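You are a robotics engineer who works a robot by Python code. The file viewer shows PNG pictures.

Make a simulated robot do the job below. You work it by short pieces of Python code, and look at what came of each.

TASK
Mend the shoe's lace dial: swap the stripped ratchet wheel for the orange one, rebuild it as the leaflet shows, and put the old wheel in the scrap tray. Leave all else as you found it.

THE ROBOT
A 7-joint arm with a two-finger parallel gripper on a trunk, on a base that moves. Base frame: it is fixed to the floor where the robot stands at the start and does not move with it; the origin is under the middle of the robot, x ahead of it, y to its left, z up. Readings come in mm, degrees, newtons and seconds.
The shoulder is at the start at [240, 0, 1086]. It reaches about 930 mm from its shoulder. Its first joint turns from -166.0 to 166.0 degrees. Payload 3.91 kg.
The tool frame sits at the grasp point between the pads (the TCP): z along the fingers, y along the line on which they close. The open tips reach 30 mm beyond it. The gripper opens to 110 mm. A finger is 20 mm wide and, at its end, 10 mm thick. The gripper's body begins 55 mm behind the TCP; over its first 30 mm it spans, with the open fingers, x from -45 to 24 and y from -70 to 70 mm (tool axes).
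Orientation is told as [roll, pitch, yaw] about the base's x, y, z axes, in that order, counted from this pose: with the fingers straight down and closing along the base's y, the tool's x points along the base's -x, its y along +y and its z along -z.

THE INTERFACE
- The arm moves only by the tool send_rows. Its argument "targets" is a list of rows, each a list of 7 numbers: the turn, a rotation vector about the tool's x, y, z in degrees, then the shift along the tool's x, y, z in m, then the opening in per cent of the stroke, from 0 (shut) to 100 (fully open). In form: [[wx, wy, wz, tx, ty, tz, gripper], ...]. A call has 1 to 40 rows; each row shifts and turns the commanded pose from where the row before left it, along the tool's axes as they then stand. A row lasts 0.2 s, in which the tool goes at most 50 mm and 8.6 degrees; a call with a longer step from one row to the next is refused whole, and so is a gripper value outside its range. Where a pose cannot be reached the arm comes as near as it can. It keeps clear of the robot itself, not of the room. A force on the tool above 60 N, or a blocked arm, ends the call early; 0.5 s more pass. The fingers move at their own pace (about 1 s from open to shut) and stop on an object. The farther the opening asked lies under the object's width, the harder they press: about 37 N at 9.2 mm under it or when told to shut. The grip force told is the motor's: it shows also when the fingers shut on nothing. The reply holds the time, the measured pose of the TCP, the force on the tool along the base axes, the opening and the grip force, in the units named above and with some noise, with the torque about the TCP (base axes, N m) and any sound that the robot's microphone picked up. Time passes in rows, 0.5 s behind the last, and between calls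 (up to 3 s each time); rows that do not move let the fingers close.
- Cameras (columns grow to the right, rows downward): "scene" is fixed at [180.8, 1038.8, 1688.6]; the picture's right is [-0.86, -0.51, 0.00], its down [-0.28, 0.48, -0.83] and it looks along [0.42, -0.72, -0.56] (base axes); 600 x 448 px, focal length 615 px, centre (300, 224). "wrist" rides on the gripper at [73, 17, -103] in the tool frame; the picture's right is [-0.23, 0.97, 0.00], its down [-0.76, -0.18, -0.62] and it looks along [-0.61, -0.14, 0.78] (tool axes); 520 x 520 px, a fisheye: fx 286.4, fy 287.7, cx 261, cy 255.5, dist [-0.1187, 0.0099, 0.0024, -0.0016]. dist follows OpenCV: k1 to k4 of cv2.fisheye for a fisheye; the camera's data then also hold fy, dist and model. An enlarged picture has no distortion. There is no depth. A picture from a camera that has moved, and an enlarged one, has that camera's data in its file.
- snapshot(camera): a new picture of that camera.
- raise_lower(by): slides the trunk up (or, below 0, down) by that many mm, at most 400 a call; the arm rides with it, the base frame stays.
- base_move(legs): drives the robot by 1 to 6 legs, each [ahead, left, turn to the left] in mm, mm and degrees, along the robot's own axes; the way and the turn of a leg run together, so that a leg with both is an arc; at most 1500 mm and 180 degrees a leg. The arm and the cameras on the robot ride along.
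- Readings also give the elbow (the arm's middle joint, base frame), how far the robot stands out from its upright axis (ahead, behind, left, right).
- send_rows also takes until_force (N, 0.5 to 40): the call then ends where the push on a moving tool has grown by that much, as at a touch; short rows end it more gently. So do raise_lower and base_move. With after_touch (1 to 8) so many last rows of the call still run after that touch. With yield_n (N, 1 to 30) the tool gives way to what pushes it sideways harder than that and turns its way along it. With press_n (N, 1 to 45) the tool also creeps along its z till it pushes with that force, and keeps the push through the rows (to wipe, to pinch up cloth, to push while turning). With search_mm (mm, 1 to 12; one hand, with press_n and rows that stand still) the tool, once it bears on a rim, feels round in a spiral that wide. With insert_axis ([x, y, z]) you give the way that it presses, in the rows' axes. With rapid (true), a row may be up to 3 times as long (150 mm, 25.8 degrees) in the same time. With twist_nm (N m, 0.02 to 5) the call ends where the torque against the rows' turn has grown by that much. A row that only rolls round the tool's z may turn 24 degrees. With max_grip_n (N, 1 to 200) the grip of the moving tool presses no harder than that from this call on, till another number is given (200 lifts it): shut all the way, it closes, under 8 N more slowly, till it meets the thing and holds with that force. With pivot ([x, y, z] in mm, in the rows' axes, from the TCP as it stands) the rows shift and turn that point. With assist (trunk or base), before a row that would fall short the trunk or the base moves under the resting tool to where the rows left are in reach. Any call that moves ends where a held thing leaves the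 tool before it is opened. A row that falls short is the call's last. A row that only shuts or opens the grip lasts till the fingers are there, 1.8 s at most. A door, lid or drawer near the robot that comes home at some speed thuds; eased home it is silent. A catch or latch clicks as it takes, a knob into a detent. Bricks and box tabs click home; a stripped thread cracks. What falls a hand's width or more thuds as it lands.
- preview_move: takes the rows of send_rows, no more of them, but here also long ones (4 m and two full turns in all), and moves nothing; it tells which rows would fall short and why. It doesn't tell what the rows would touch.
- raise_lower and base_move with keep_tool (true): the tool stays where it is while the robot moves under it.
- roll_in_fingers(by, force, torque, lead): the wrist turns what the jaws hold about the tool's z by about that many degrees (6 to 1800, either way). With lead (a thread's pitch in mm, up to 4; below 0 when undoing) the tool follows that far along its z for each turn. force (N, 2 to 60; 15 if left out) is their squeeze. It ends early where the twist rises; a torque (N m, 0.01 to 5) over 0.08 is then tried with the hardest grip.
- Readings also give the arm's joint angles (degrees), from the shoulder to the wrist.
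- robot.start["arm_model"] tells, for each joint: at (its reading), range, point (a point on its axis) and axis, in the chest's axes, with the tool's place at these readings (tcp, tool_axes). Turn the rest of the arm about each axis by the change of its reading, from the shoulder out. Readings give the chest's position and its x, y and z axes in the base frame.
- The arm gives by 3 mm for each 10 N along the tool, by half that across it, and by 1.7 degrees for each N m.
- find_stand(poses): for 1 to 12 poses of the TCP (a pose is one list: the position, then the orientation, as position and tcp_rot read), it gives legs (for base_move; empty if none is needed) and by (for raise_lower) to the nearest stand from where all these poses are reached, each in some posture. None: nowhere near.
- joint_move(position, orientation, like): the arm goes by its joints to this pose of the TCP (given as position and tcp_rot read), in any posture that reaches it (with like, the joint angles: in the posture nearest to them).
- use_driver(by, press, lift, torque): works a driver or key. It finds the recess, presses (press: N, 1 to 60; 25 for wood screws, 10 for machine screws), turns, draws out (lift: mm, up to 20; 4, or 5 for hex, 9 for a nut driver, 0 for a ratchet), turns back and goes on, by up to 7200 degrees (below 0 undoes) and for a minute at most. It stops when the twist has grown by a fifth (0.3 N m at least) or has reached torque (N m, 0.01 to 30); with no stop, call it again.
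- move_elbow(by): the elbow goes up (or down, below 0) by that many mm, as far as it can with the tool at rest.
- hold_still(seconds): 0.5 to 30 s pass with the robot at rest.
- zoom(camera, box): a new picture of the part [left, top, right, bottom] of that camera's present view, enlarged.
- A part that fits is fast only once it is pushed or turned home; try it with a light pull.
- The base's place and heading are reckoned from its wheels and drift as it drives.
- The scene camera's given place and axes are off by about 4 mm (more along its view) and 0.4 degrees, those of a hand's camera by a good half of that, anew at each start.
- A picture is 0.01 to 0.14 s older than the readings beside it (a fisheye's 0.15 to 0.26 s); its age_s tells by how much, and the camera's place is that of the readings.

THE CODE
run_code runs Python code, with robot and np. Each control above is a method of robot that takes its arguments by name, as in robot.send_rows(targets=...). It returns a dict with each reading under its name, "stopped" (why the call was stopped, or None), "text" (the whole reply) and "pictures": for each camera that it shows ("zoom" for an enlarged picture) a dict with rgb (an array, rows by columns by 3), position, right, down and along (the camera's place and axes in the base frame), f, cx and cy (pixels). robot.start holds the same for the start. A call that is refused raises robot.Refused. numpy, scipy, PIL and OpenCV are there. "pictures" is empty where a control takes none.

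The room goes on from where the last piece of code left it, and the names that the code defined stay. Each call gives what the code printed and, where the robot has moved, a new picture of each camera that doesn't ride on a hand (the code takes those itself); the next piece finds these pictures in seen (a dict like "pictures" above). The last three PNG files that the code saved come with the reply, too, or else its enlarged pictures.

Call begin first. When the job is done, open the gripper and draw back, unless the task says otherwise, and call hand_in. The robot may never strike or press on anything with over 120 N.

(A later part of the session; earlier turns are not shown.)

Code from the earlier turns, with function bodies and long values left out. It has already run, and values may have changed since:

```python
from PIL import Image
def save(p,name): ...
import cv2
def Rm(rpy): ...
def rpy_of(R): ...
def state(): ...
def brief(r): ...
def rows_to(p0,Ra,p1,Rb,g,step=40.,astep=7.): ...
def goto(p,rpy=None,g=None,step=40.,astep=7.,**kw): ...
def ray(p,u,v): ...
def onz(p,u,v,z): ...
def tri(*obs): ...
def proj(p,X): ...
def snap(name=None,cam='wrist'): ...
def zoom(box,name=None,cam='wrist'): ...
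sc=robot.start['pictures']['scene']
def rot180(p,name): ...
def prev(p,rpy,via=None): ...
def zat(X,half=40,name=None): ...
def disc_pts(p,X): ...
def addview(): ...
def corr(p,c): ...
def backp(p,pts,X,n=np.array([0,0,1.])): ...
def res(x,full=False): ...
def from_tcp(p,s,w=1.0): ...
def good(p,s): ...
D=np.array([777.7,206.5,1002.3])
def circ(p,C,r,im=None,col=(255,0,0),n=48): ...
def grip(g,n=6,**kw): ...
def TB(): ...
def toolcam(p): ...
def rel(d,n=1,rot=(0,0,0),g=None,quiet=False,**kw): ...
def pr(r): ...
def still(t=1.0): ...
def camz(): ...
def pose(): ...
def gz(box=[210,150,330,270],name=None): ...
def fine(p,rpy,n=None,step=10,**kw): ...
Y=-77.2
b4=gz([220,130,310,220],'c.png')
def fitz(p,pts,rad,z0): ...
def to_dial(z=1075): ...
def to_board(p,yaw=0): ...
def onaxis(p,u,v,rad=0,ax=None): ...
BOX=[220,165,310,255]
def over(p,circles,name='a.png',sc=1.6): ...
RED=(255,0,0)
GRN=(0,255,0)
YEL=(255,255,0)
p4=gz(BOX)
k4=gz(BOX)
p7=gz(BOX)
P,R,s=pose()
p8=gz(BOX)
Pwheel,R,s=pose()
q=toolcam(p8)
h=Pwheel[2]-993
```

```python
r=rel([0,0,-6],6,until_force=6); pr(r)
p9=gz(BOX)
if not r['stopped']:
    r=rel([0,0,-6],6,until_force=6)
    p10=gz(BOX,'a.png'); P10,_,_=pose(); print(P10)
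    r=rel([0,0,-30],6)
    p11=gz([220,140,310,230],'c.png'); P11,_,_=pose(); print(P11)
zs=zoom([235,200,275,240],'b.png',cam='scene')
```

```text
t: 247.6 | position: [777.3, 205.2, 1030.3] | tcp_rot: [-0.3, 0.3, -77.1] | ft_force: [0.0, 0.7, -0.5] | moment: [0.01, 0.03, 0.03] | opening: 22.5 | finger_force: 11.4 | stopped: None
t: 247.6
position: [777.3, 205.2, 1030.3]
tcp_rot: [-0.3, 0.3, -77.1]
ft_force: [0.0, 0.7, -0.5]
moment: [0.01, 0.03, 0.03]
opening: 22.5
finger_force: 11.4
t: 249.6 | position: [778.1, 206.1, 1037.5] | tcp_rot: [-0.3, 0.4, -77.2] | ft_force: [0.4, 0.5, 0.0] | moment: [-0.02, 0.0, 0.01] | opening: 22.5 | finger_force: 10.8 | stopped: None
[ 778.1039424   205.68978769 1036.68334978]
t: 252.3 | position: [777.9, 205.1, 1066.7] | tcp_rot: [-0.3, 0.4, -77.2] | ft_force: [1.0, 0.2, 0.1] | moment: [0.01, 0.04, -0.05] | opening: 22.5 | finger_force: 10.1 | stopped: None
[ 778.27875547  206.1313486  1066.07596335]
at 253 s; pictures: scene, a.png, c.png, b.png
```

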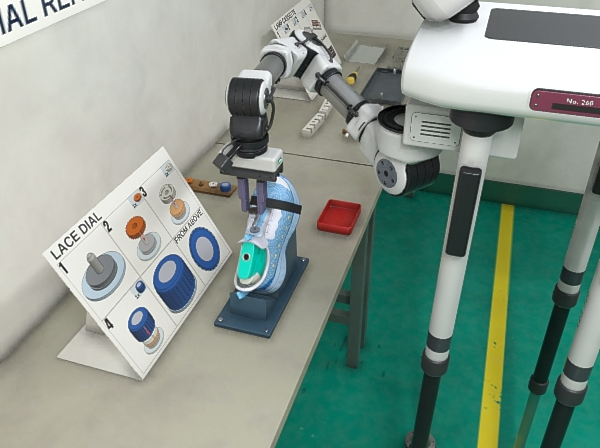

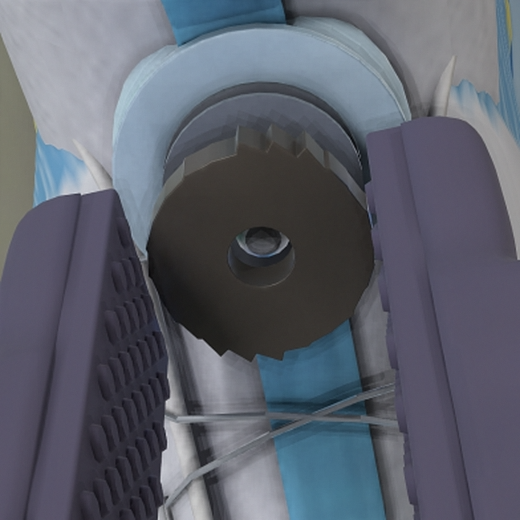

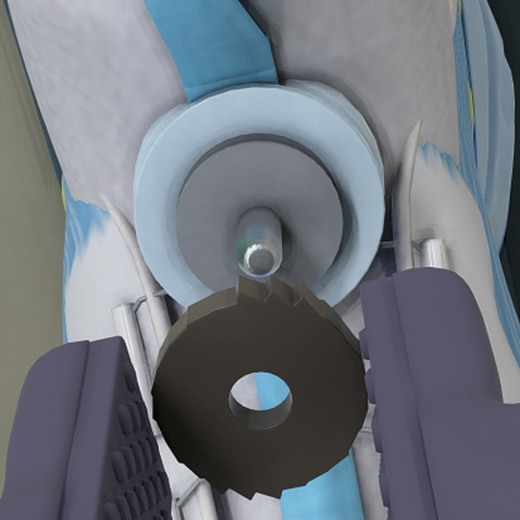

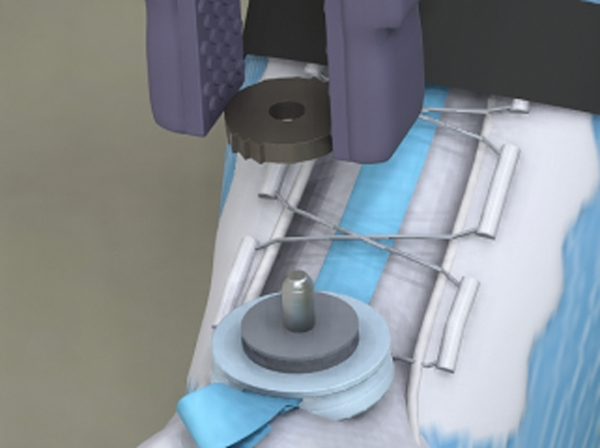

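```python
r=goto([778,206,1135],None)
r=goto([930,-80,1135],[0,0,-30])
r=goto([880,-170,960],[0,0,-30]); print(r['joint angles'],r['elbow'])
robot.hold_still(seconds=0.5)
s=state(); t1=good(snap('a.png'),s)
for pitch in (0,8,15):
    prev([780,-168,842],[0,pitch,-30],via=[([790,-168,930],[0,pitch,-30])])
```

```text
t: 254.7 | position: [776.6, 206.8, 1135.5] | tcp_rot: [-0.3, 0.4, -77.2] | ft_force: [-0.2, 0.2, 0.0] | moment: [-0.03, 0.0, -0.01] | opening: 22.5 | finger_force: 10.9 | stopped: None
t: 257.5 | position: [931.2, -80.3, 1135.0] | tcp_rot: [-0.1, -0.2, -30.2] | ft_force: [0.1, 0.2, 0.6] | moment: [-0.01, 0.0, 0.05] | opening: 22.5 | finger_force: 10.8 | stopped: None
t: 259.6 | position: [880.7, -170.4, 960.6] | tcp_rot: [0.0, -0.2, -30.2] | ft_force: [0.1, 1.2, -0.2] | moment: [-0.02, -0.01, 0.02] | opening: 22.5 | finger_force: 10.6 | stopped: None
[102.3, 96.5, -78.5, 131.6, -77.6, 94.2, -107.1] [595.8, -389.3, 1127.7]
[780, -168, 842] [0, 0, -30] would fall short: row 3, 4 (row 3: joint 4 at its end (1 is at the shoulder); short by 35.0 mm and 0.0 degrees; the last pose is in reach with the trunk moved by 50.0 mm; with assist the robot looks for a place from which the rows are in reach)
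[780, -168, 842] [0, 8, -30] every row is in reach
[780, -168, 842] [0, 15, -30] every row is in reach
at 262 s; pictures: scene, a.png
```

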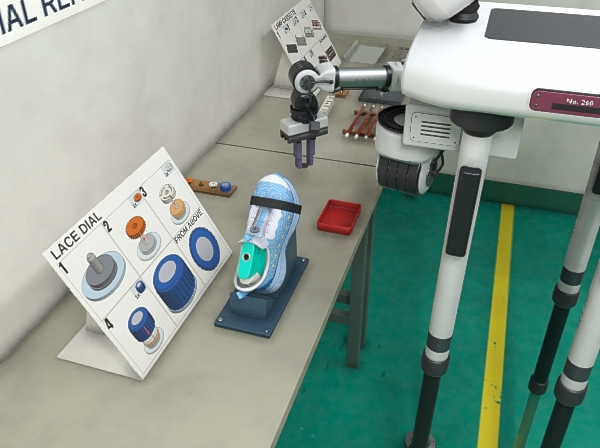

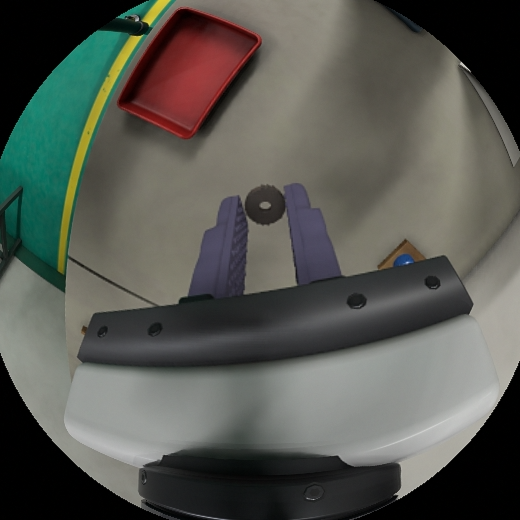

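```python
cs=np.array([onz(t1,u,v,815) for u,v in [(183,5),(264,39),(189,140),(116,103)]]); print(cs.round(),cs.mean(0))
T=cs.mean(0)
r=goto([T[0]+12,T[1],905],[0,9,-10],step=25); print(r['joint angles'],r['elbow'])
robot.hold_still(seconds=0.5)
s=state(); t2=good(snap('a.png'),s)
```

```text
[[ 715. -112.  815.]
 [ 802.  -96.  815.]
 [ 827. -213.  815.]
 [ 738. -230.  815.]] [ 770.68799004 -162.63391869  815.        ]
t: 264.1 | position: [781.4, -161.7, 904.7] | tcp_rot: [0.0, 9.2, -9.3] | ft_force: [1.0, -1.2, 0.7] | moment: [0.0, 0.02, 0.0] | opening: 22.5 | finger_force: 10.9 | stopped: None
[112.7, 91.0, -85.4, 143.9, -78.3, 97.3, -126.3] [530.9, -391.1, 1094.2]
at 265 s; pictures: scene, a.png
```

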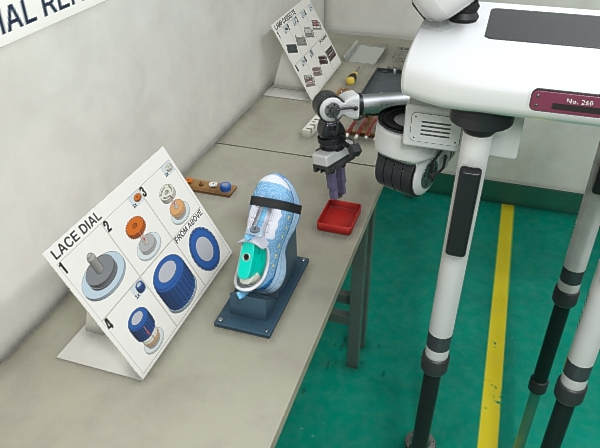

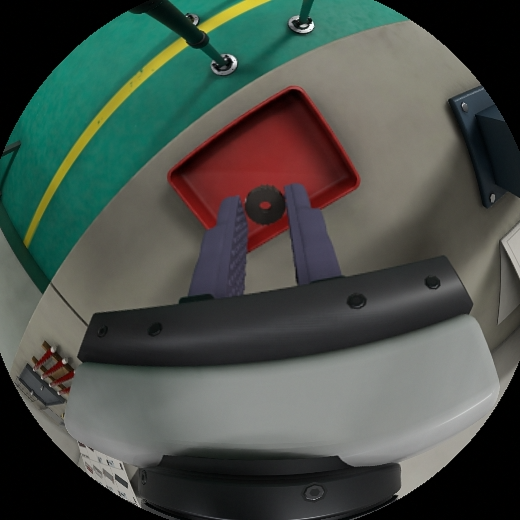

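```python
print(tri((t1,264,39),(t2,363,184)),tri((t1,183,5),(t2,299,84)),tri((t1,116,103),(t2,165,176)))
r=goto([781,-162,855],[0,9,-10],step=12,until_force=4)
r=goto([781,-162,826],[0,9,-10],step=1.0,until_force=3); pr(r)
s=still(1); print(brief(s)); w=snap('a.png'); zs=zoom([305,170,375,240],'b.png',cam='scene')
```

```text
(array([802.44151274, -94.97537909, 817.10829172]), [0.85, 0.85]) (array([ 715.76811007, -112.3241401 ,  815.90352373]), [0.05, 0.05]) (array([ 740.42402045, -227.64004885,  821.87122585]), [0.5, 0.5])
t: 268.0 | position: [780.7, -161.2, 854.4] | tcp_rot: [0.2, 9.0, -9.7] | ft_force: [0.3, -0.2, 0.1] | moment: [-0.02, 0.0, 0.0] | opening: 22.5 | finger_force: 11.3 | stopped: None
t: 273.0 | position: [783.1, -162.1, 836.3] | tcp_rot: [0.1, 8.9, -10.3] | ft_force: [0.2, 0.6, -0.1] | moment: [-0.02, -0.02, 0.01] | opening: 22.5 | finger_force: 10.9 | stopped: stopped in row 20: the force on the tool changed by as much as was asked; the commanded pose now lies on the row's line, as far along as the tool got
t: 273.0
position: [783.1, -162.1, 836.3]
tcp_rot: [0.1, 8.9, -10.3]
ft_force: [0.2, 0.6, -0.1]
moment: [-0.02, -0.02, 0.01]
opening: 22.5
finger_force: 10.9
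stopped in row 20: the force on the tool changed by as much as was asked; the commanded pose now lies on the row's line, as far along as the tool got
t: 274.0 | position: [783.2, -162.1, 836.4] | tcp_rot: [0.1, 8.9, -10.3] | ft_force: [-0.1, -0.3, 0.3] | moment: [0.03, 0.02, -0.01] | opening: 22.5 | finger_force: 11.0 | stopped: None
at 274 s; pictures: scene, a.png, b.png
```

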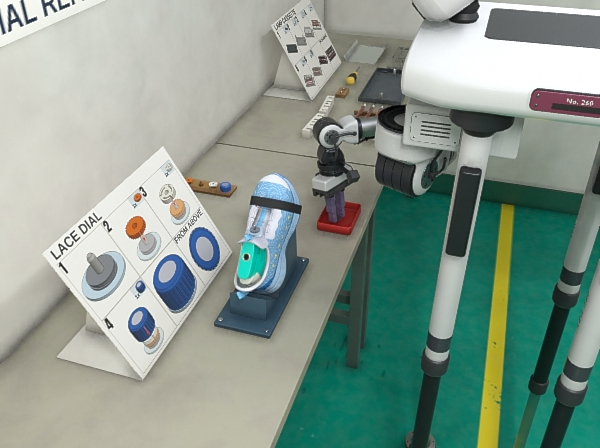

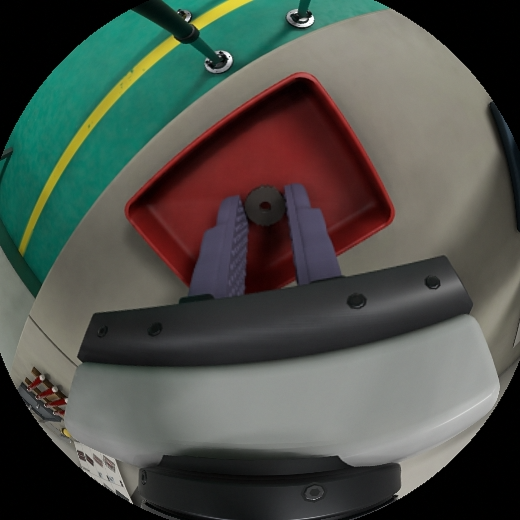

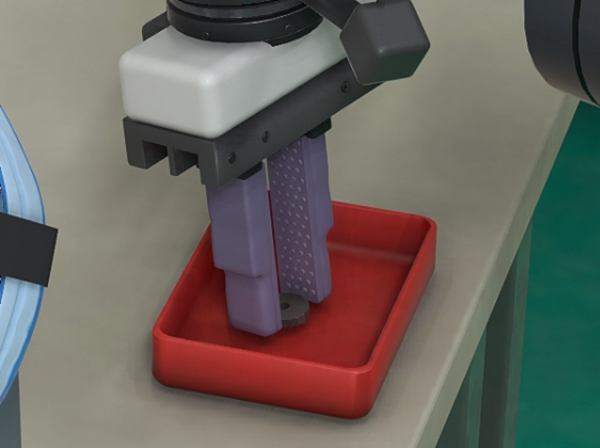

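```python
r=grip(30,6,max_grip_n=200); pr(r)
r=goto([785,-162,900],[0,9,-10],step=12)
zs=zoom([305,180,375,250],'b.png',cam='scene')
r=goto([900,-160,950],[0,0,-10])
O=onz(b4,261,352,813.7); print(O)
r=goto([O[0],O[1],900],[0,0,0]); print(r['joint angles'],r['elbow'])
r=fine([O[0],O[1],862],[0,0,0],step=8); robot.hold_still(seconds=0.5)
o1=gz(BOX); P,R,s=pose(); print(P)
q=toolcam(o1); h=P[2]-813.7
over(q,[([0,0,h],11,RED),([0,0,h],3.2,RED)])
```

```text
t: 275.8 | position: [783.1, -162.1, 836.4] | tcp_rot: [-0.3, 8.8, -10.5] | ft_force: [0.3, -0.2, -0.6] | moment: [-0.05, 0.04, 0.02] | opening: 33.4 | finger_force: 0.1 | stopped: None
t: 275.8
position: [783.1, -162.1, 836.4]
tcp_rot: [-0.3, 8.8, -10.5]
ft_force: [0.3, -0.2, -0.6]
mean force: [0.06, 0.1, 0.02]
moment: [-0.05, 0.04, 0.02]
opening: 33.4
finger_force: 0.1
t: 277.9 | position: [785.3, -164.0, 898.4] | tcp_rot: [0.2, 9.0, -9.9] | ft_force: [0.2, 0.4, 0.3] | moment: [-0.01, 0.03, 0.01] | opening: 33.4 | finger_force: 0.1 | stopped: None
t: 279.7 | position: [900.3, -159.1, 951.7] | tcp_rot: [-0.1, 0.1, -10.0] | ft_force: [-1.1, -0.3, 0.1] | moment: [0.01, 0.01, 0.03] | opening: 33.4 | finger_force: 0.1 | stopped: None
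[1225.95943954 -109.9027879   813.7       ]
t: 282.5 | position: [1226.2, -110.9, 902.3] | tcp_rot: [0.3, -0.7, 0.5] | ft_force: [-9.2, -0.8, -0.2] | moment: [0.1, -0.55, 0.15] | opening: 33.4 | finger_force: 0.0 | stopped: None
[47.0, 92.3, -90.1, 55.4, -88.1, 90.5, -159.6] [875.2, -203.4, 1096.8]
t: 284.5 | position: [1224.9, -110.2, 864.2] | tcp_rot: [0.1, 0.2, 0.0] | ft_force: [-4.2, 0.0, 0.6] | moment: [0.03, -0.35, 0.02] | opening: 33.4 | finger_force: 0.1 | stopped: None
[1224.87925449 -109.76859428  864.32800895]
at 286 s; pictures: scene, b.png, a.png
```

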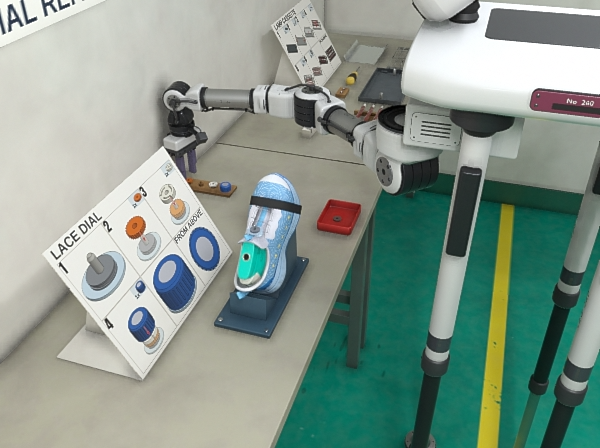

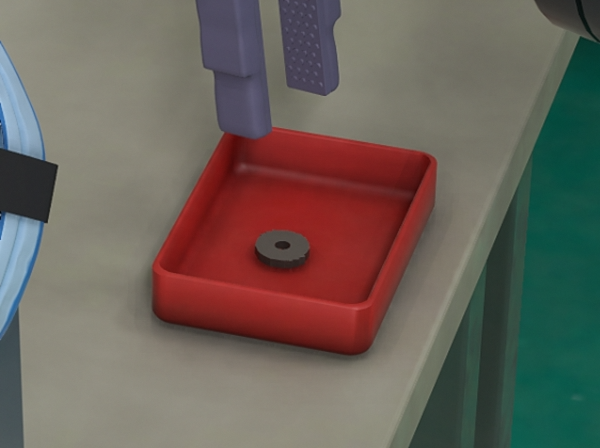

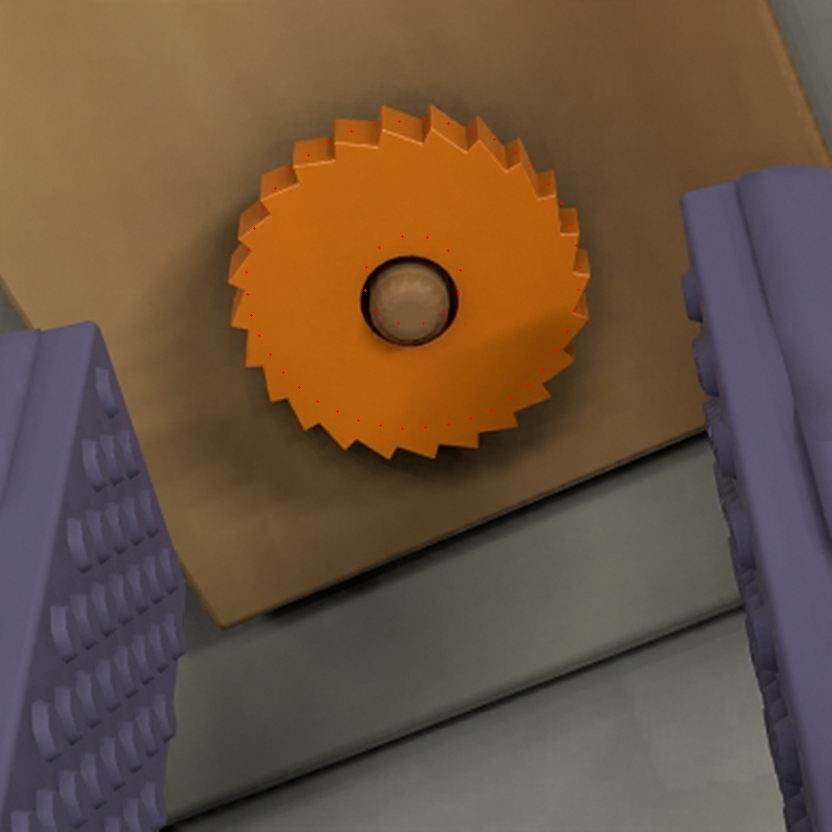

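```python
r=rel([15,0,0],3); s=still(1); print(brief(s))
n=np.array([np.cos(np.radians(12.8)),np.sin(np.radians(12.8)),0])
for u,v in [(745,605),(165,828)]:
    X=onz(o1,u/1.6,v/1.6,795); print(X,X@n)
print('wheel',O@n, onz(o1,410/1.6,301/1.6,813.7))
zs=zoom([140,70,250,200],'b.png',cam='scene'); w=snap('a.png')
```

```text
t: 286.9 | position: [1209.1, -109.1, 864.6] | tcp_rot: [-0.1, 1.0, 0.0] | ft_force: [-0.2, 0.0, -0.1] | moment: [-0.02, -0.03, -0.03] | opening: 33.4 | finger_force: 0.0 | stopped: None
t: 287.9 | position: [1209.4, -109.1, 864.6] | tcp_rot: [0.0, 1.1, 0.0] | ft_force: [-0.2, -0.4, 0.2] | moment: [0.02, 0.0, 0.0] | opening: 33.4 | finger_force: 0.1 | stopped: None
[1267.10654306  -91.65388926  795.        ] 1215.312345836346
[1278.50770902 -143.92648838  795.        ] 1214.8492696553424
wheel 1171.1447583323968 [1225.94829465 -110.23239575  813.7       ]
at 288 s; pictures: scene, b.png, a.png
```

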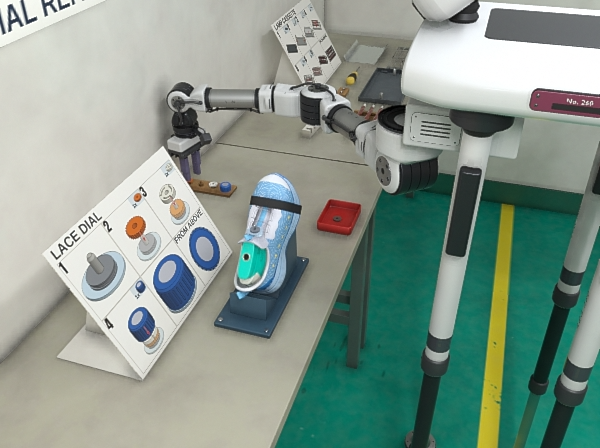

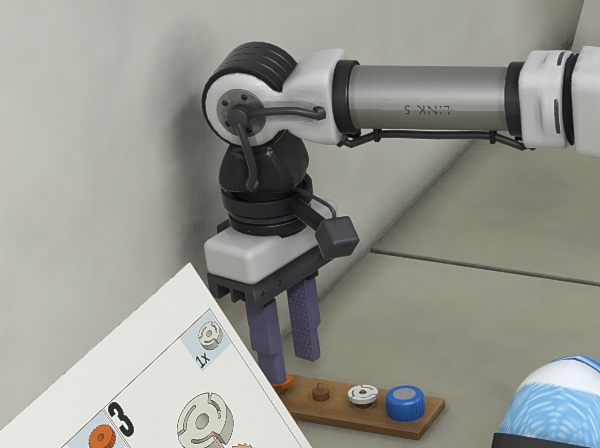

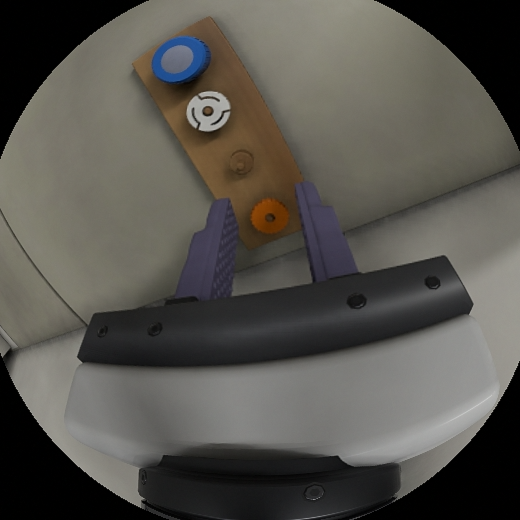

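```python
O=np.array([1225.9,-110.1,813.7]); LEAN=-7; OB=[0,LEAN,5]
Rb=Rm(OB); Pg=O-Rb@np.array([0.3,0,31.3]); print(Pg)
r=fine([1208,-111,866],OB,step=5); print(r['joint angles'])
r=fine(Pg+[0,0,16],OB,step=2,until_force=3); s=still(1); print(brief(s),s['joint angles'])
o2=gz(BOX); P,R,s=pose(); print(P)
over(o2,[(O,11.5,RED),(O,3.2,RED)])
zs=zoom([140,70,250,200],'b.png',cam='scene')
```

```text
[1222.39663568 -110.40650466  844.80325535]
t: 289.3 | position: [1206.8, -110.7, 863.9] | tcp_rot: [-0.1, -7.0, 4.6] | ft_force: [-0.1, 1.0, 0.5] | moment: [-0.01, -0.01, 0.01] | opening: 33.4 | finger_force: 0.0 | stopped: None
[55.0, 89.5, -91.7, 70.6, -92.8, 81.9, -156.5]
t: 291.9 | position: [1223.7, -111.6, 861.0] | tcp_rot: [0.1, -7.1, 4.7] | ft_force: [-0.7, -0.1, -0.4] | moment: [-0.01, 0.03, 0.02] | opening: 33.4 | finger_force: 0.0 | stopped: None
t: 292.9 | position: [1223.4, -111.8, 861.0] | tcp_rot: [0.1, -7.2, 4.9] | ft_force: [0.2, -0.2, 0.6] | moment: [0.0, 0.03, 0.02] | opening: 33.4 | finger_force: 0.0 | stopped: None [52.4, 89.1, -91.7, 65.3, -92.6, 81.4, -159.4]
[1223.6557343  -111.5314302   860.75254761]
at 294 s; pictures: scene, a.png, b.png
```

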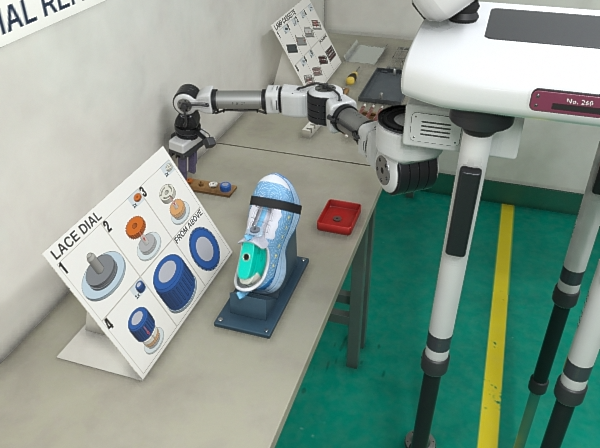

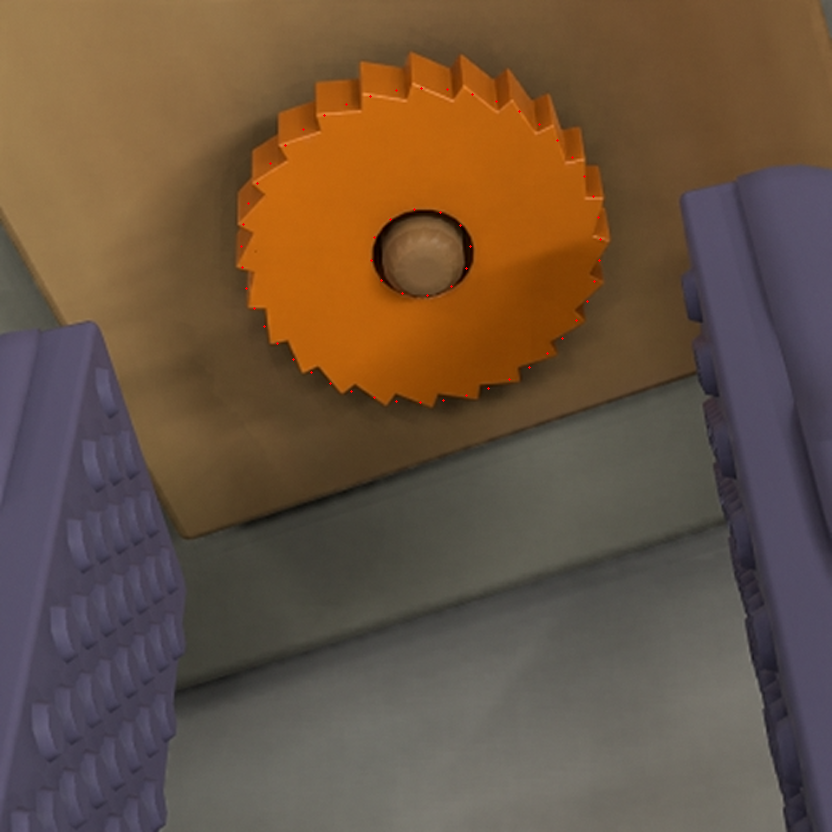

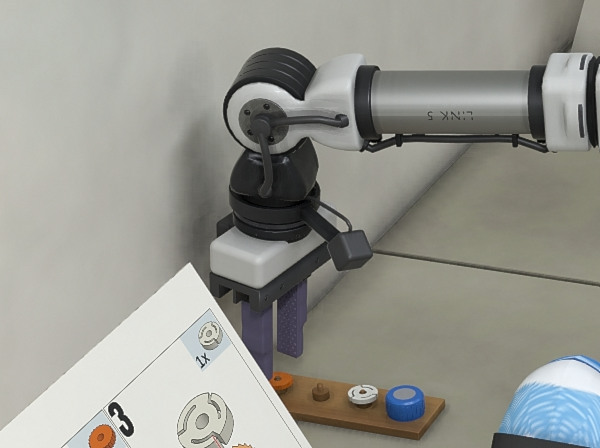

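```python
r=fine(Pg,OB,step=2,until_force=3); s=still(1); print(brief(s))
o3=gz(BOX); P,R,s=pose(); print(P)
H=P+R@np.array([0.3,0,31.3])
over(o3,[(H,11.5,RED),(H,3.2,RED)])
print(H, onz(o3,260,258,813.7))
zs=zoom([175,165,215,200],'b.png',cam='scene')
```

```text
t: 296.7 | position: [1221.9, -110.6, 844.9] | tcp_rot: [0.0, -7.3, 5.4] | ft_force: [0.3, -0.1, 0.9] | moment: [-0.01, -0.01, -0.03] | opening: 33.4 | finger_force: 0.0 | stopped: None
t: 297.7 | position: [1222.0, -110.7, 845.1] | tcp_rot: [0.0, -7.3, 5.4] | ft_force: [-0.3, -0.6, 0.4] | moment: [-0.02, 0.0, -0.01] | opening: 33.4 | finger_force: 0.0 | stopped: None
[1223.01090457 -110.49130285  845.66642822]
[1226.63405541 -110.1446163   814.57732102] [1226.76657565 -110.0122074   813.7       ]
at 299 s; pictures: scene, a.png, b.png
```

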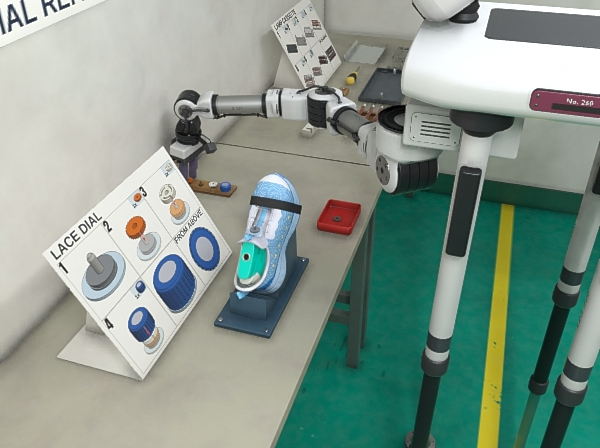

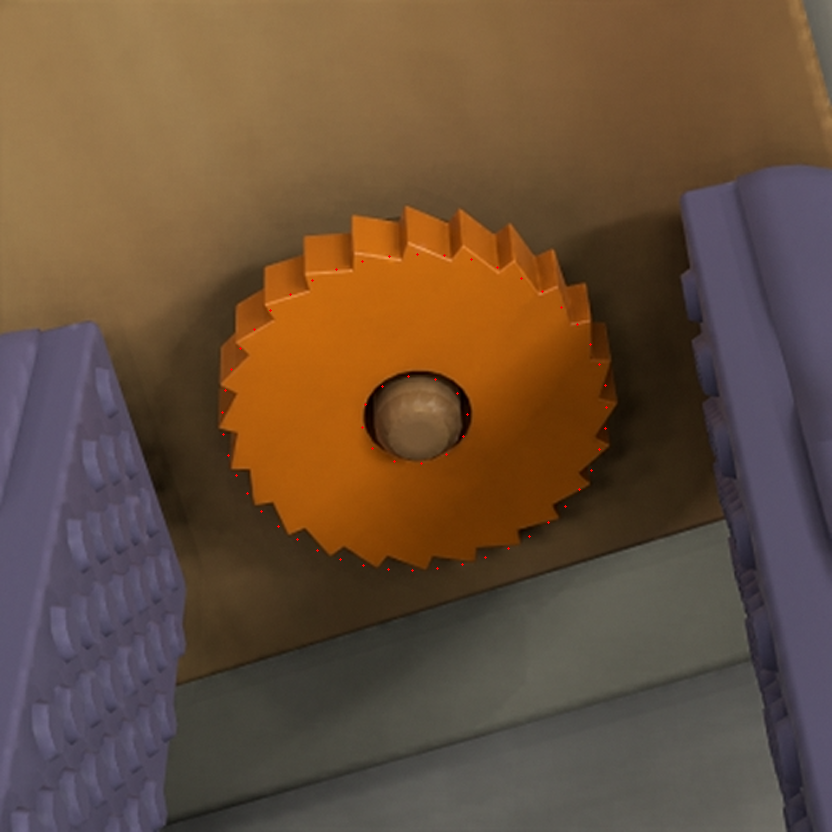

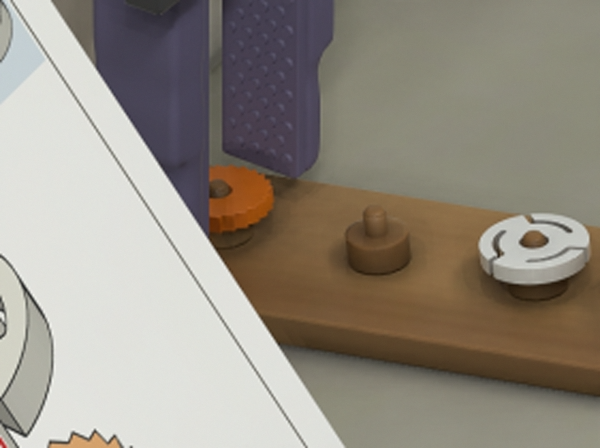

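```python
def relb(d,n=1,**kw):
    s=state(); R=Rm(s['tcp_rot']); return rel(R.T@np.array(d,float),n,**kw)
r=relb([0,0.1,-1.0],2)
r=grip(0,12,max_grip_n=12); s=still(1); print(brief(s))
o4=gz(BOX,'a.png'); Po,Ro,s=pose(); print(Po,rpy_of(Ro))
r=relb([0,0,7],7,until_force=5)
if not r['stopped']:
    r=relb([-3,0,20],5)
    r=relb([-30,-6,15],4)
o5=gz(BOX,'c.png')
zs=zoom([175,145,235,200],'b.png',cam='scene')
```

```text
t: 299.8 | position: [1222.0, -111.0, 844.8] | tcp_rot: [0.0, -7.3, 5.4] | ft_force: [0.4, 0.7, -0.4] | moment: [0.01, 0.03, -0.01] | opening: 33.4 | finger_force: 0.1 | stopped: None
t: 303.4 | position: [1222.1, -111.0, 844.7] | tcp_rot: [0.0, -7.3, 5.4] | ft_force: [-0.6, -0.7, -0.9] | moment: [0.02, -0.01, -0.03] | opening: 23.0 | finger_force: 9.9 | stopped: None
t: 304.4 | position: [1222.1, -111.0, 844.7] | tcp_rot: [0.0, -7.3, 5.4] | ft_force: [-0.2, -0.1, -1.2] | moment: [0.0, 0.0, 0.0] | opening: 23.0 | finger_force: 9.8 | stopped: None
[1222.74673485 -110.27450084  845.20128076] [-5.48437231e-03 -7.20327998e+00  5.42811862e+00]
t: 307.7 | position: [1221.6, -110.0, 852.6] | tcp_rot: [0.0, -7.3, 5.4] | ft_force: [-0.5, -0.5, -0.3] | moment: [-0.01, -0.01, -0.04] | opening: 23.0 | finger_force: 10.1 | stopped: None
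t: 309.7 | position: [1220.6, -110.2, 871.7] | tcp_rot: [0.0, -7.3, 5.4] | ft_force: [0.6, 0.1, -0.5] | moment: [-0.03, 0.03, -0.01] | opening: 23.0 | finger_force: 9.6 | stopped: None
t: 311.3 | position: [1188.4, -115.8, 886.3] | tcp_rot: [0.0, -7.4, 5.4] | ft_force: [0.9, 0.1, 0.3] | moment: [-0.02, -0.05, 0.02] | opening: 23.0 | finger_force: 10.3 | stopped: None
at 312 s; pictures: scene, a.png, c.png, b.png
```

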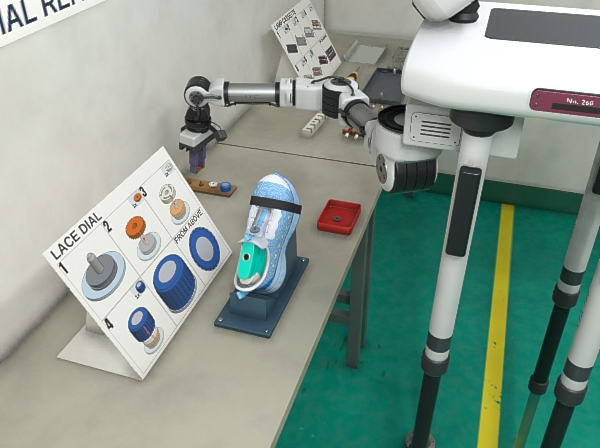

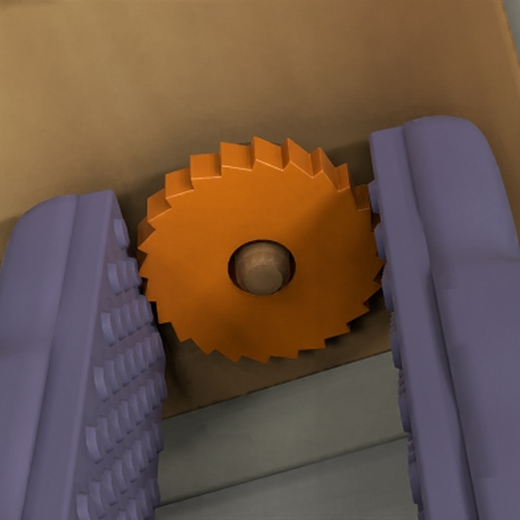

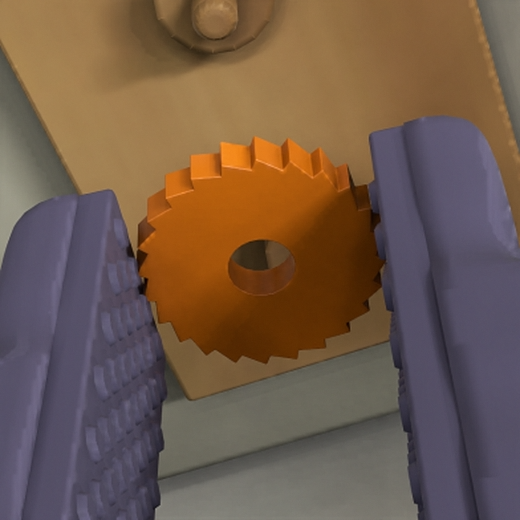

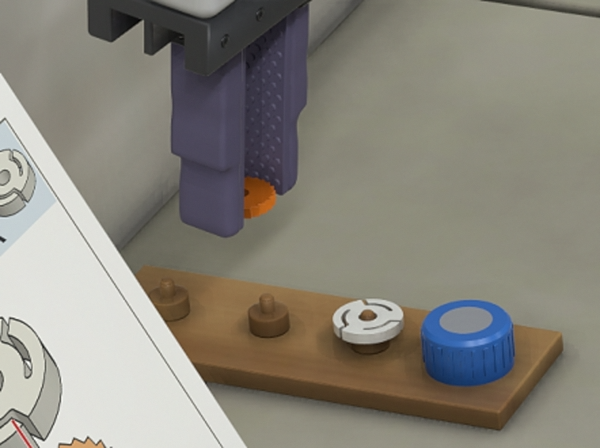

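```python
Ho=onz(toolcam(o5),262,267.5,31.3); print(Ho)
OD=[0,-7.2,Y]; Rd=Rm(OD)
print(onaxis(p11,259,260),onaxis(p10,262,239.5),onaxis(p8,425/1.6,466/1.6), onz(p11,259,260,1000.3),onz(p10,262,239.5,1000.3),onz(p8,425/1.6,466/1.6,1000.3),onz(p4,418/1.6,441/1.6,1000.3),onz(p7,426/1.6,477/1.6,1000.3))
goto([1150,-115,960],[0,-7.2,0])
goto([1000,-80,1135],[0,-7.2,-30])
goto([D[0],D[1],1135],OD)
A=np.array([777.7,206.3])
def tgt(ztop): return np.array([*A,ztop])-Rd@Ho
r=goto(tgt(1050),OD)
r=fine(tgt(1034),OD,step=4); robot.hold_still(seconds=0.5)
o6=gz([220,140,310,230]); P,R,s=pose(); print(P,P+R@Ho)
over(o6,[([*A,1000.3],1.6,RED),([*A,989],10.5,RED),([*A,984],16,YEL)])
```

```text
[-0.35871909  0.2330696  31.3       ]
[778.29475123 206.50339124 998.9803654 ] [ 778.22432578  206.50346015 1001.41979437] [777.95626457 206.50279735 999.46356038] [ 778.29151608  207.07076631 1000.3       ] [ 778.22820674  205.9153682  1000.3       ] [ 777.95109046  206.97679631 1000.3       ] [ 777.68277996  206.81341585 1000.3       ] [ 778.65572999  206.88543742 1000.3       ]
t: 313.4 | position: [1150.4, -114.7, 959.6] | tcp_rot: [0.2, -7.1, -0.2] | ft_force: [-0.4, -0.5, -0.3] | moment: [-0.02, 0.04, 0.0] | opening: 23.0 | finger_force: 9.6 | stopped: None
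t: 315.5 | position: [998.9, -81.6, 1138.1] | tcp_rot: [-0.2, -7.5, -29.8] | ft_force: [-0.4, 0.2, 0.0] | moment: [0.03, 0.04, -0.04] | opening: 23.0 | finger_force: 10.3 | stopped: None
t: 318.4 | position: [778.2, 208.7, 1133.3] | tcp_rot: [0.1, -7.3, -77.4] | ft_force: [0.1, 0.6, -0.2] | moment: [0.04, 0.01, -0.02] | opening: 23.0 | finger_force: 9.8 | stopped: None
t: 319.7 | position: [775.5, 210.5, 1081.8] | tcp_rot: [0.1, -7.6, -77.3] | ft_force: [-0.5, -0.5, 0.8] | moment: [0.04, 0.04, 0.05] | opening: 23.0 | finger_force: 10.0 | stopped: None
t: 321.5 | position: [777.2, 210.8, 1064.8] | tcp_rot: [0.0, -7.1, -77.2] | ft_force: [-0.3, 0.3, 0.2] | moment: [-0.03, 0.0, 0.01] | opening: 23.0 | finger_force: 9.4 | stopped: None
[ 776.93171154  211.14219931 1065.1826793 ] [ 778.07280777  207.10257895 1034.1624864 ]
at 323 s; pictures: scene, a.png
```

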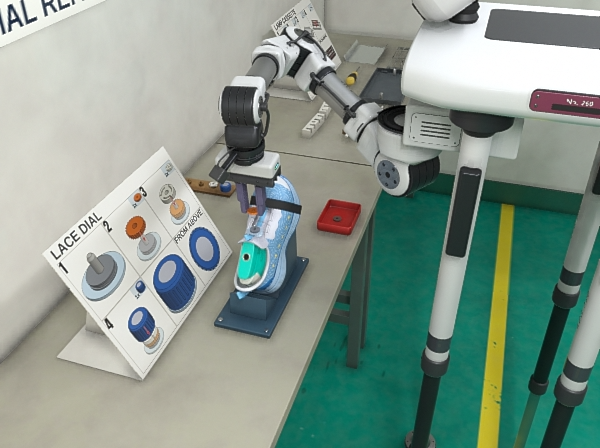

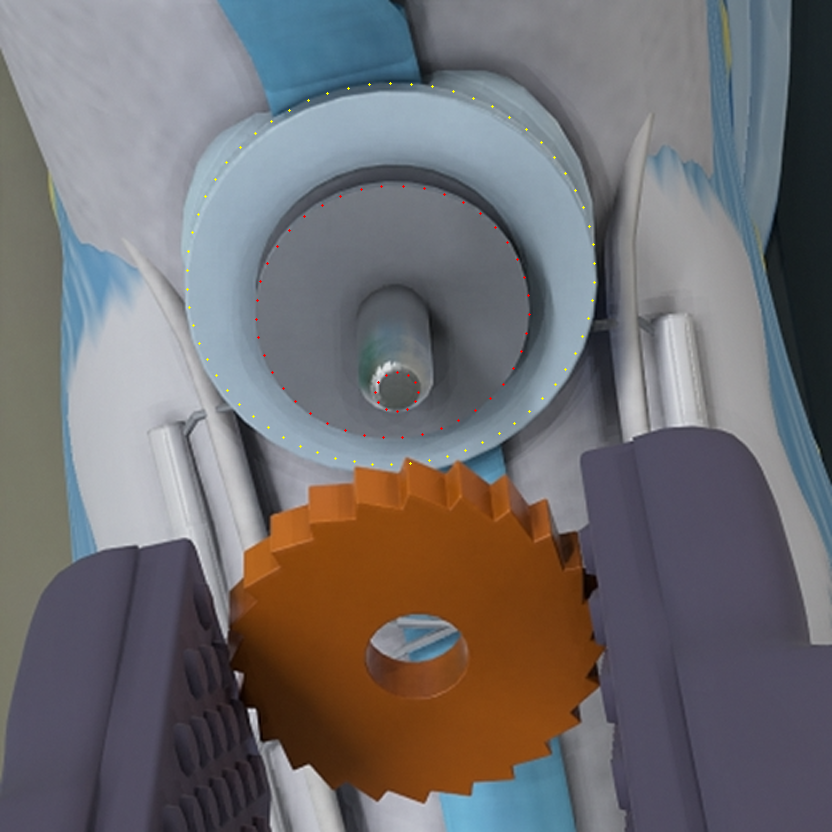

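```python
A=np.array([777.9,206.5])
r=fine(tgt(1015),OD,step=4)
r=fine(tgt(1005.8),OD,step=1.5,until_force=3); robot.hold_still(seconds=0.5)
def lookhole(Hh,name='a.png'):
    o=gz([235,178,295,238]); P,R,s=pose(); Hw=P+R@Hh; print('pose',P.round(2),rpy_of(R).round(2),'hole',Hw.round(2),s['ft_force'])
    oc=dict(o); q=toolcam(o); oc['position']=P+R@q['position']
    for k in ('right','down','along'): oc[k]=R@q[k]
    over(oc,[(Hw,3.3,RED),(Hw-[0,0,4],3.3,GRN),([Hw[0],Hw[1],1000.0],1.6,YEL),([Hw[0],Hw[1],989],10.5,YEL),([Hw[0],Hw[1],984],16,YEL)],name)
    return oc,Hw
o7,Hw=lookhole(Ho)
zs=zoom([240,208,270,238],'b.png',cam='scene')
```

```text
t: 324.9 | position: [777.4, 210.8, 1045.8] | tcp_rot: [0.0, -7.1, -77.3] | ft_force: [-0.8, 0.2, 0.6] | moment: [-0.01, -0.01, -0.02] | opening: 23.0 | finger_force: 9.9 | stopped: None
t: 326.9 | position: [777.1, 209.4, 1036.9] | tcp_rot: [-0.1, -7.0, -77.2] | ft_force: [-0.2, -0.6, 0.3] | moment: [0.02, -0.02, 0.01] | opening: 23.0 | finger_force: 9.3 | stopped: None
pose [ 777.16  209.3  1036.42] [ 2.000e-02 -7.040e+00 -7.721e+01] hole [ 778.32  205.27 1005.4 ] [0.3, 0.5, -0.1]
at 328 s; pictures: scene, a.png, b.png
```

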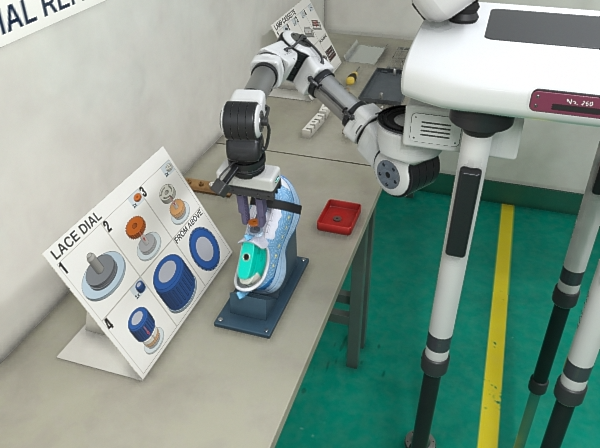

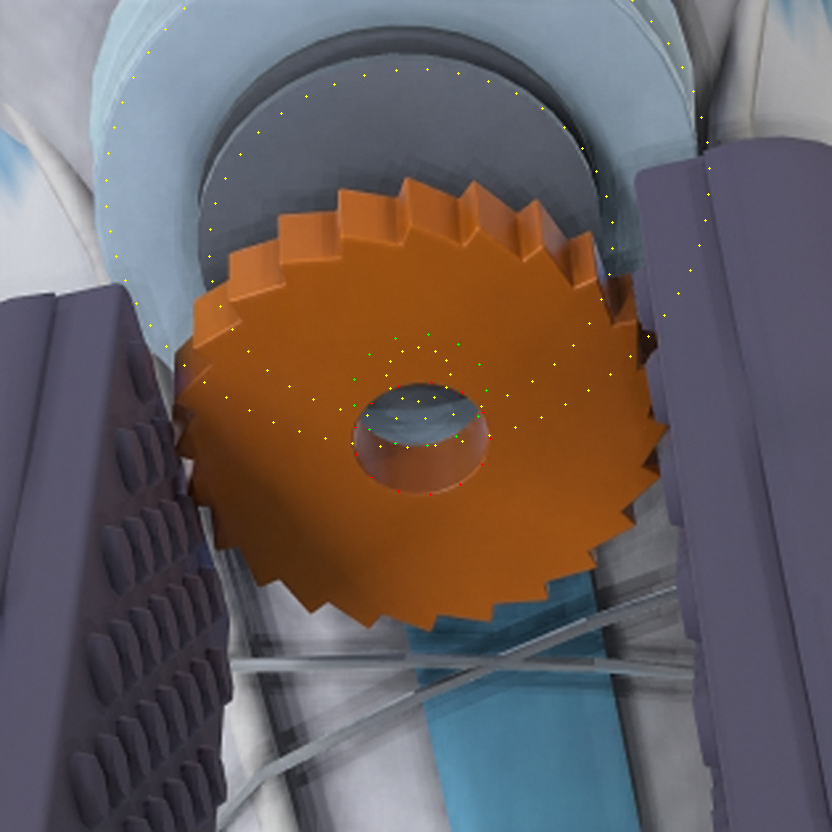

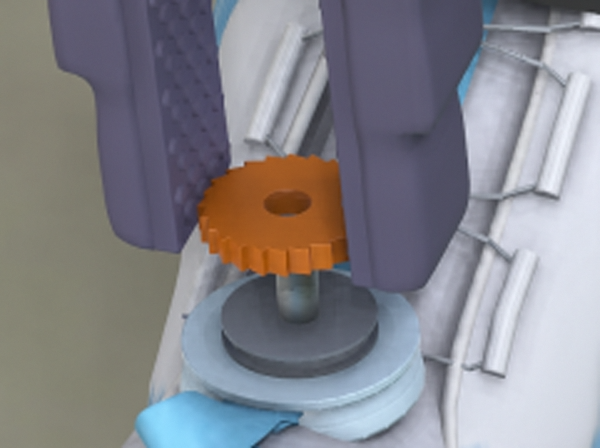

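```python
im=np.asarray(o7['rgb']).astype('uint8')[200:330,195:335]
im=cv2.resize(im,None,fx=6,fy=6,interpolation=cv2.INTER_CUBIC); im=(255*(im/255.)**0.6).astype('uint8'); Image.fromarray(im).save('a.png')
print(proj(sc,[777.7,206.5,1000]),proj(sc,[777.7,206.5,1005.5]))
print({k:v for k,v in o7.items() if k!='rgb'})
```

```text
[253.45114466 224.78920885] [253.33466727 222.50409321]
{'position': array([ 773.49145403,  294.2867356 , 1128.28705453]), 'right': array([ 0.99969307, -0.00646643,  0.02391552]), 'down': array([-0.02151631, -0.70513733,  0.70874423]), 'along': array([ 0.01228068, -0.70904127, -0.70506004]), 'f': 1939.8, 'cx': 231.6, 'cy': 590.6, 'age_s': 0.164}
at 328 s; pictures: a.png
```

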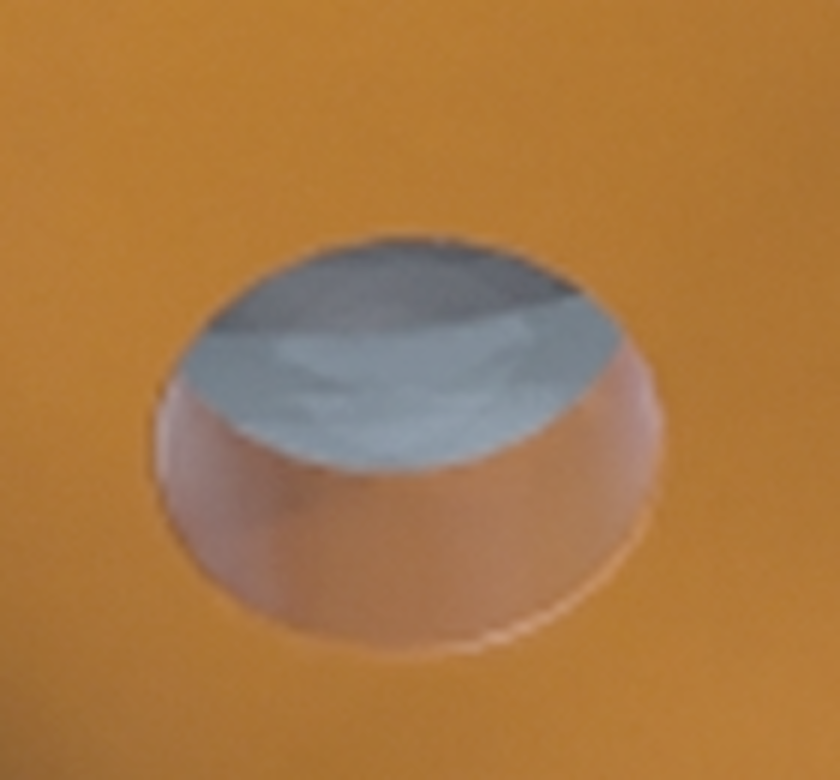

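```python
r=relb([-0.6,-0.2,-2.2],3,until_force=3); robot.hold_still(seconds=0.5)
o8,Hw=lookhole(Ho)
zs=zoom([243,212,267,236],'b.png',cam='scene')
```

```text
t: 329.9 | position: [776.9, 208.7, 1035.3] | tcp_rot: [0.0, -7.0, -77.2] | ft_force: [0.3, -0.1, -0.2] | moment: [-0.01, 0.0, 0.0] | opening: 23.0 | finger_force: 10.1 | stopped: None
pose [ 776.35  209.23 1034.75] [-3.000e-02 -7.000e+00 -7.723e+01] hole [ 777.48  205.21 1003.73] [-0.1, -0.2, 0.2]
at 331 s; pictures: scene, a.png, b.png
```

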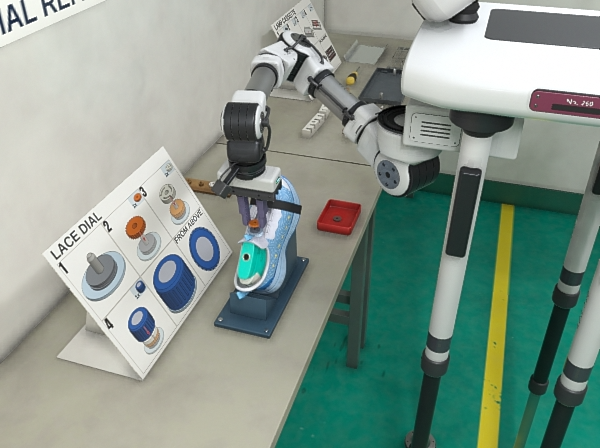

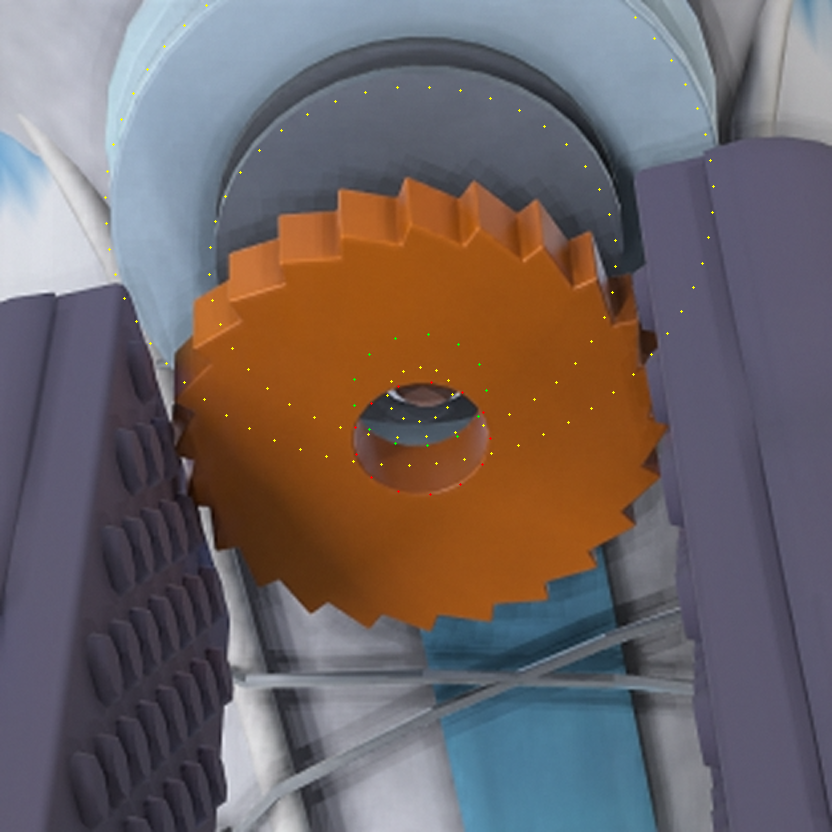

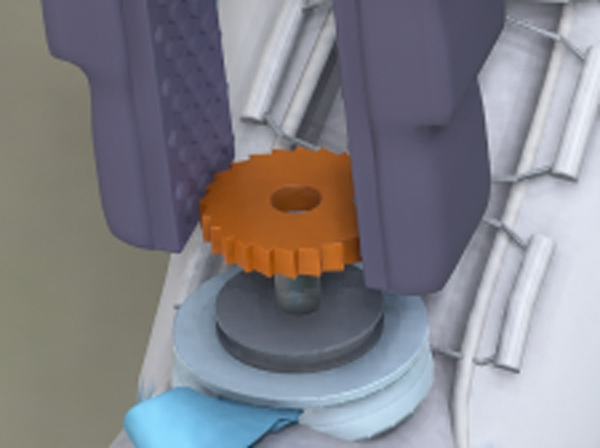

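```python
r=relb([0.2,0.3,-0.6],1)
r=relb([0,0,-5],8,until_force=3); robot.hold_still(seconds=0.5)
o9,Hw=lookhole(Ho)
zs=zoom([243,212,267,236],'b.png',cam='scene')
```

```text
t: 332.4 | position: [776.7, 208.6, 1034.5] | tcp_rot: [0.0, -7.1, -77.2] | ft_force: [0.4, 0.1, 0.6] | moment: [-0.02, 0.0, 0.04] | opening: 23.0 | finger_force: 9.8 | stopped: None
t: 334.7 | position: [777.4, 209.2, 1030.2] | tcp_rot: [0.0, -7.1, -77.3] | ft_force: [-0.2, -0.9, -0.9] | moment: [0.01, 0.01, 0.02] | opening: 23.0 | finger_force: 10.6 | stopped: None
pose [ 777.27  209.37 1030.11] [ -0.    -7.01 -77.18] hole [778.42 205.35 999.08] [0.2, -0.1, -0.1]
at 336 s; pictures: scene, a.png, b.png
```

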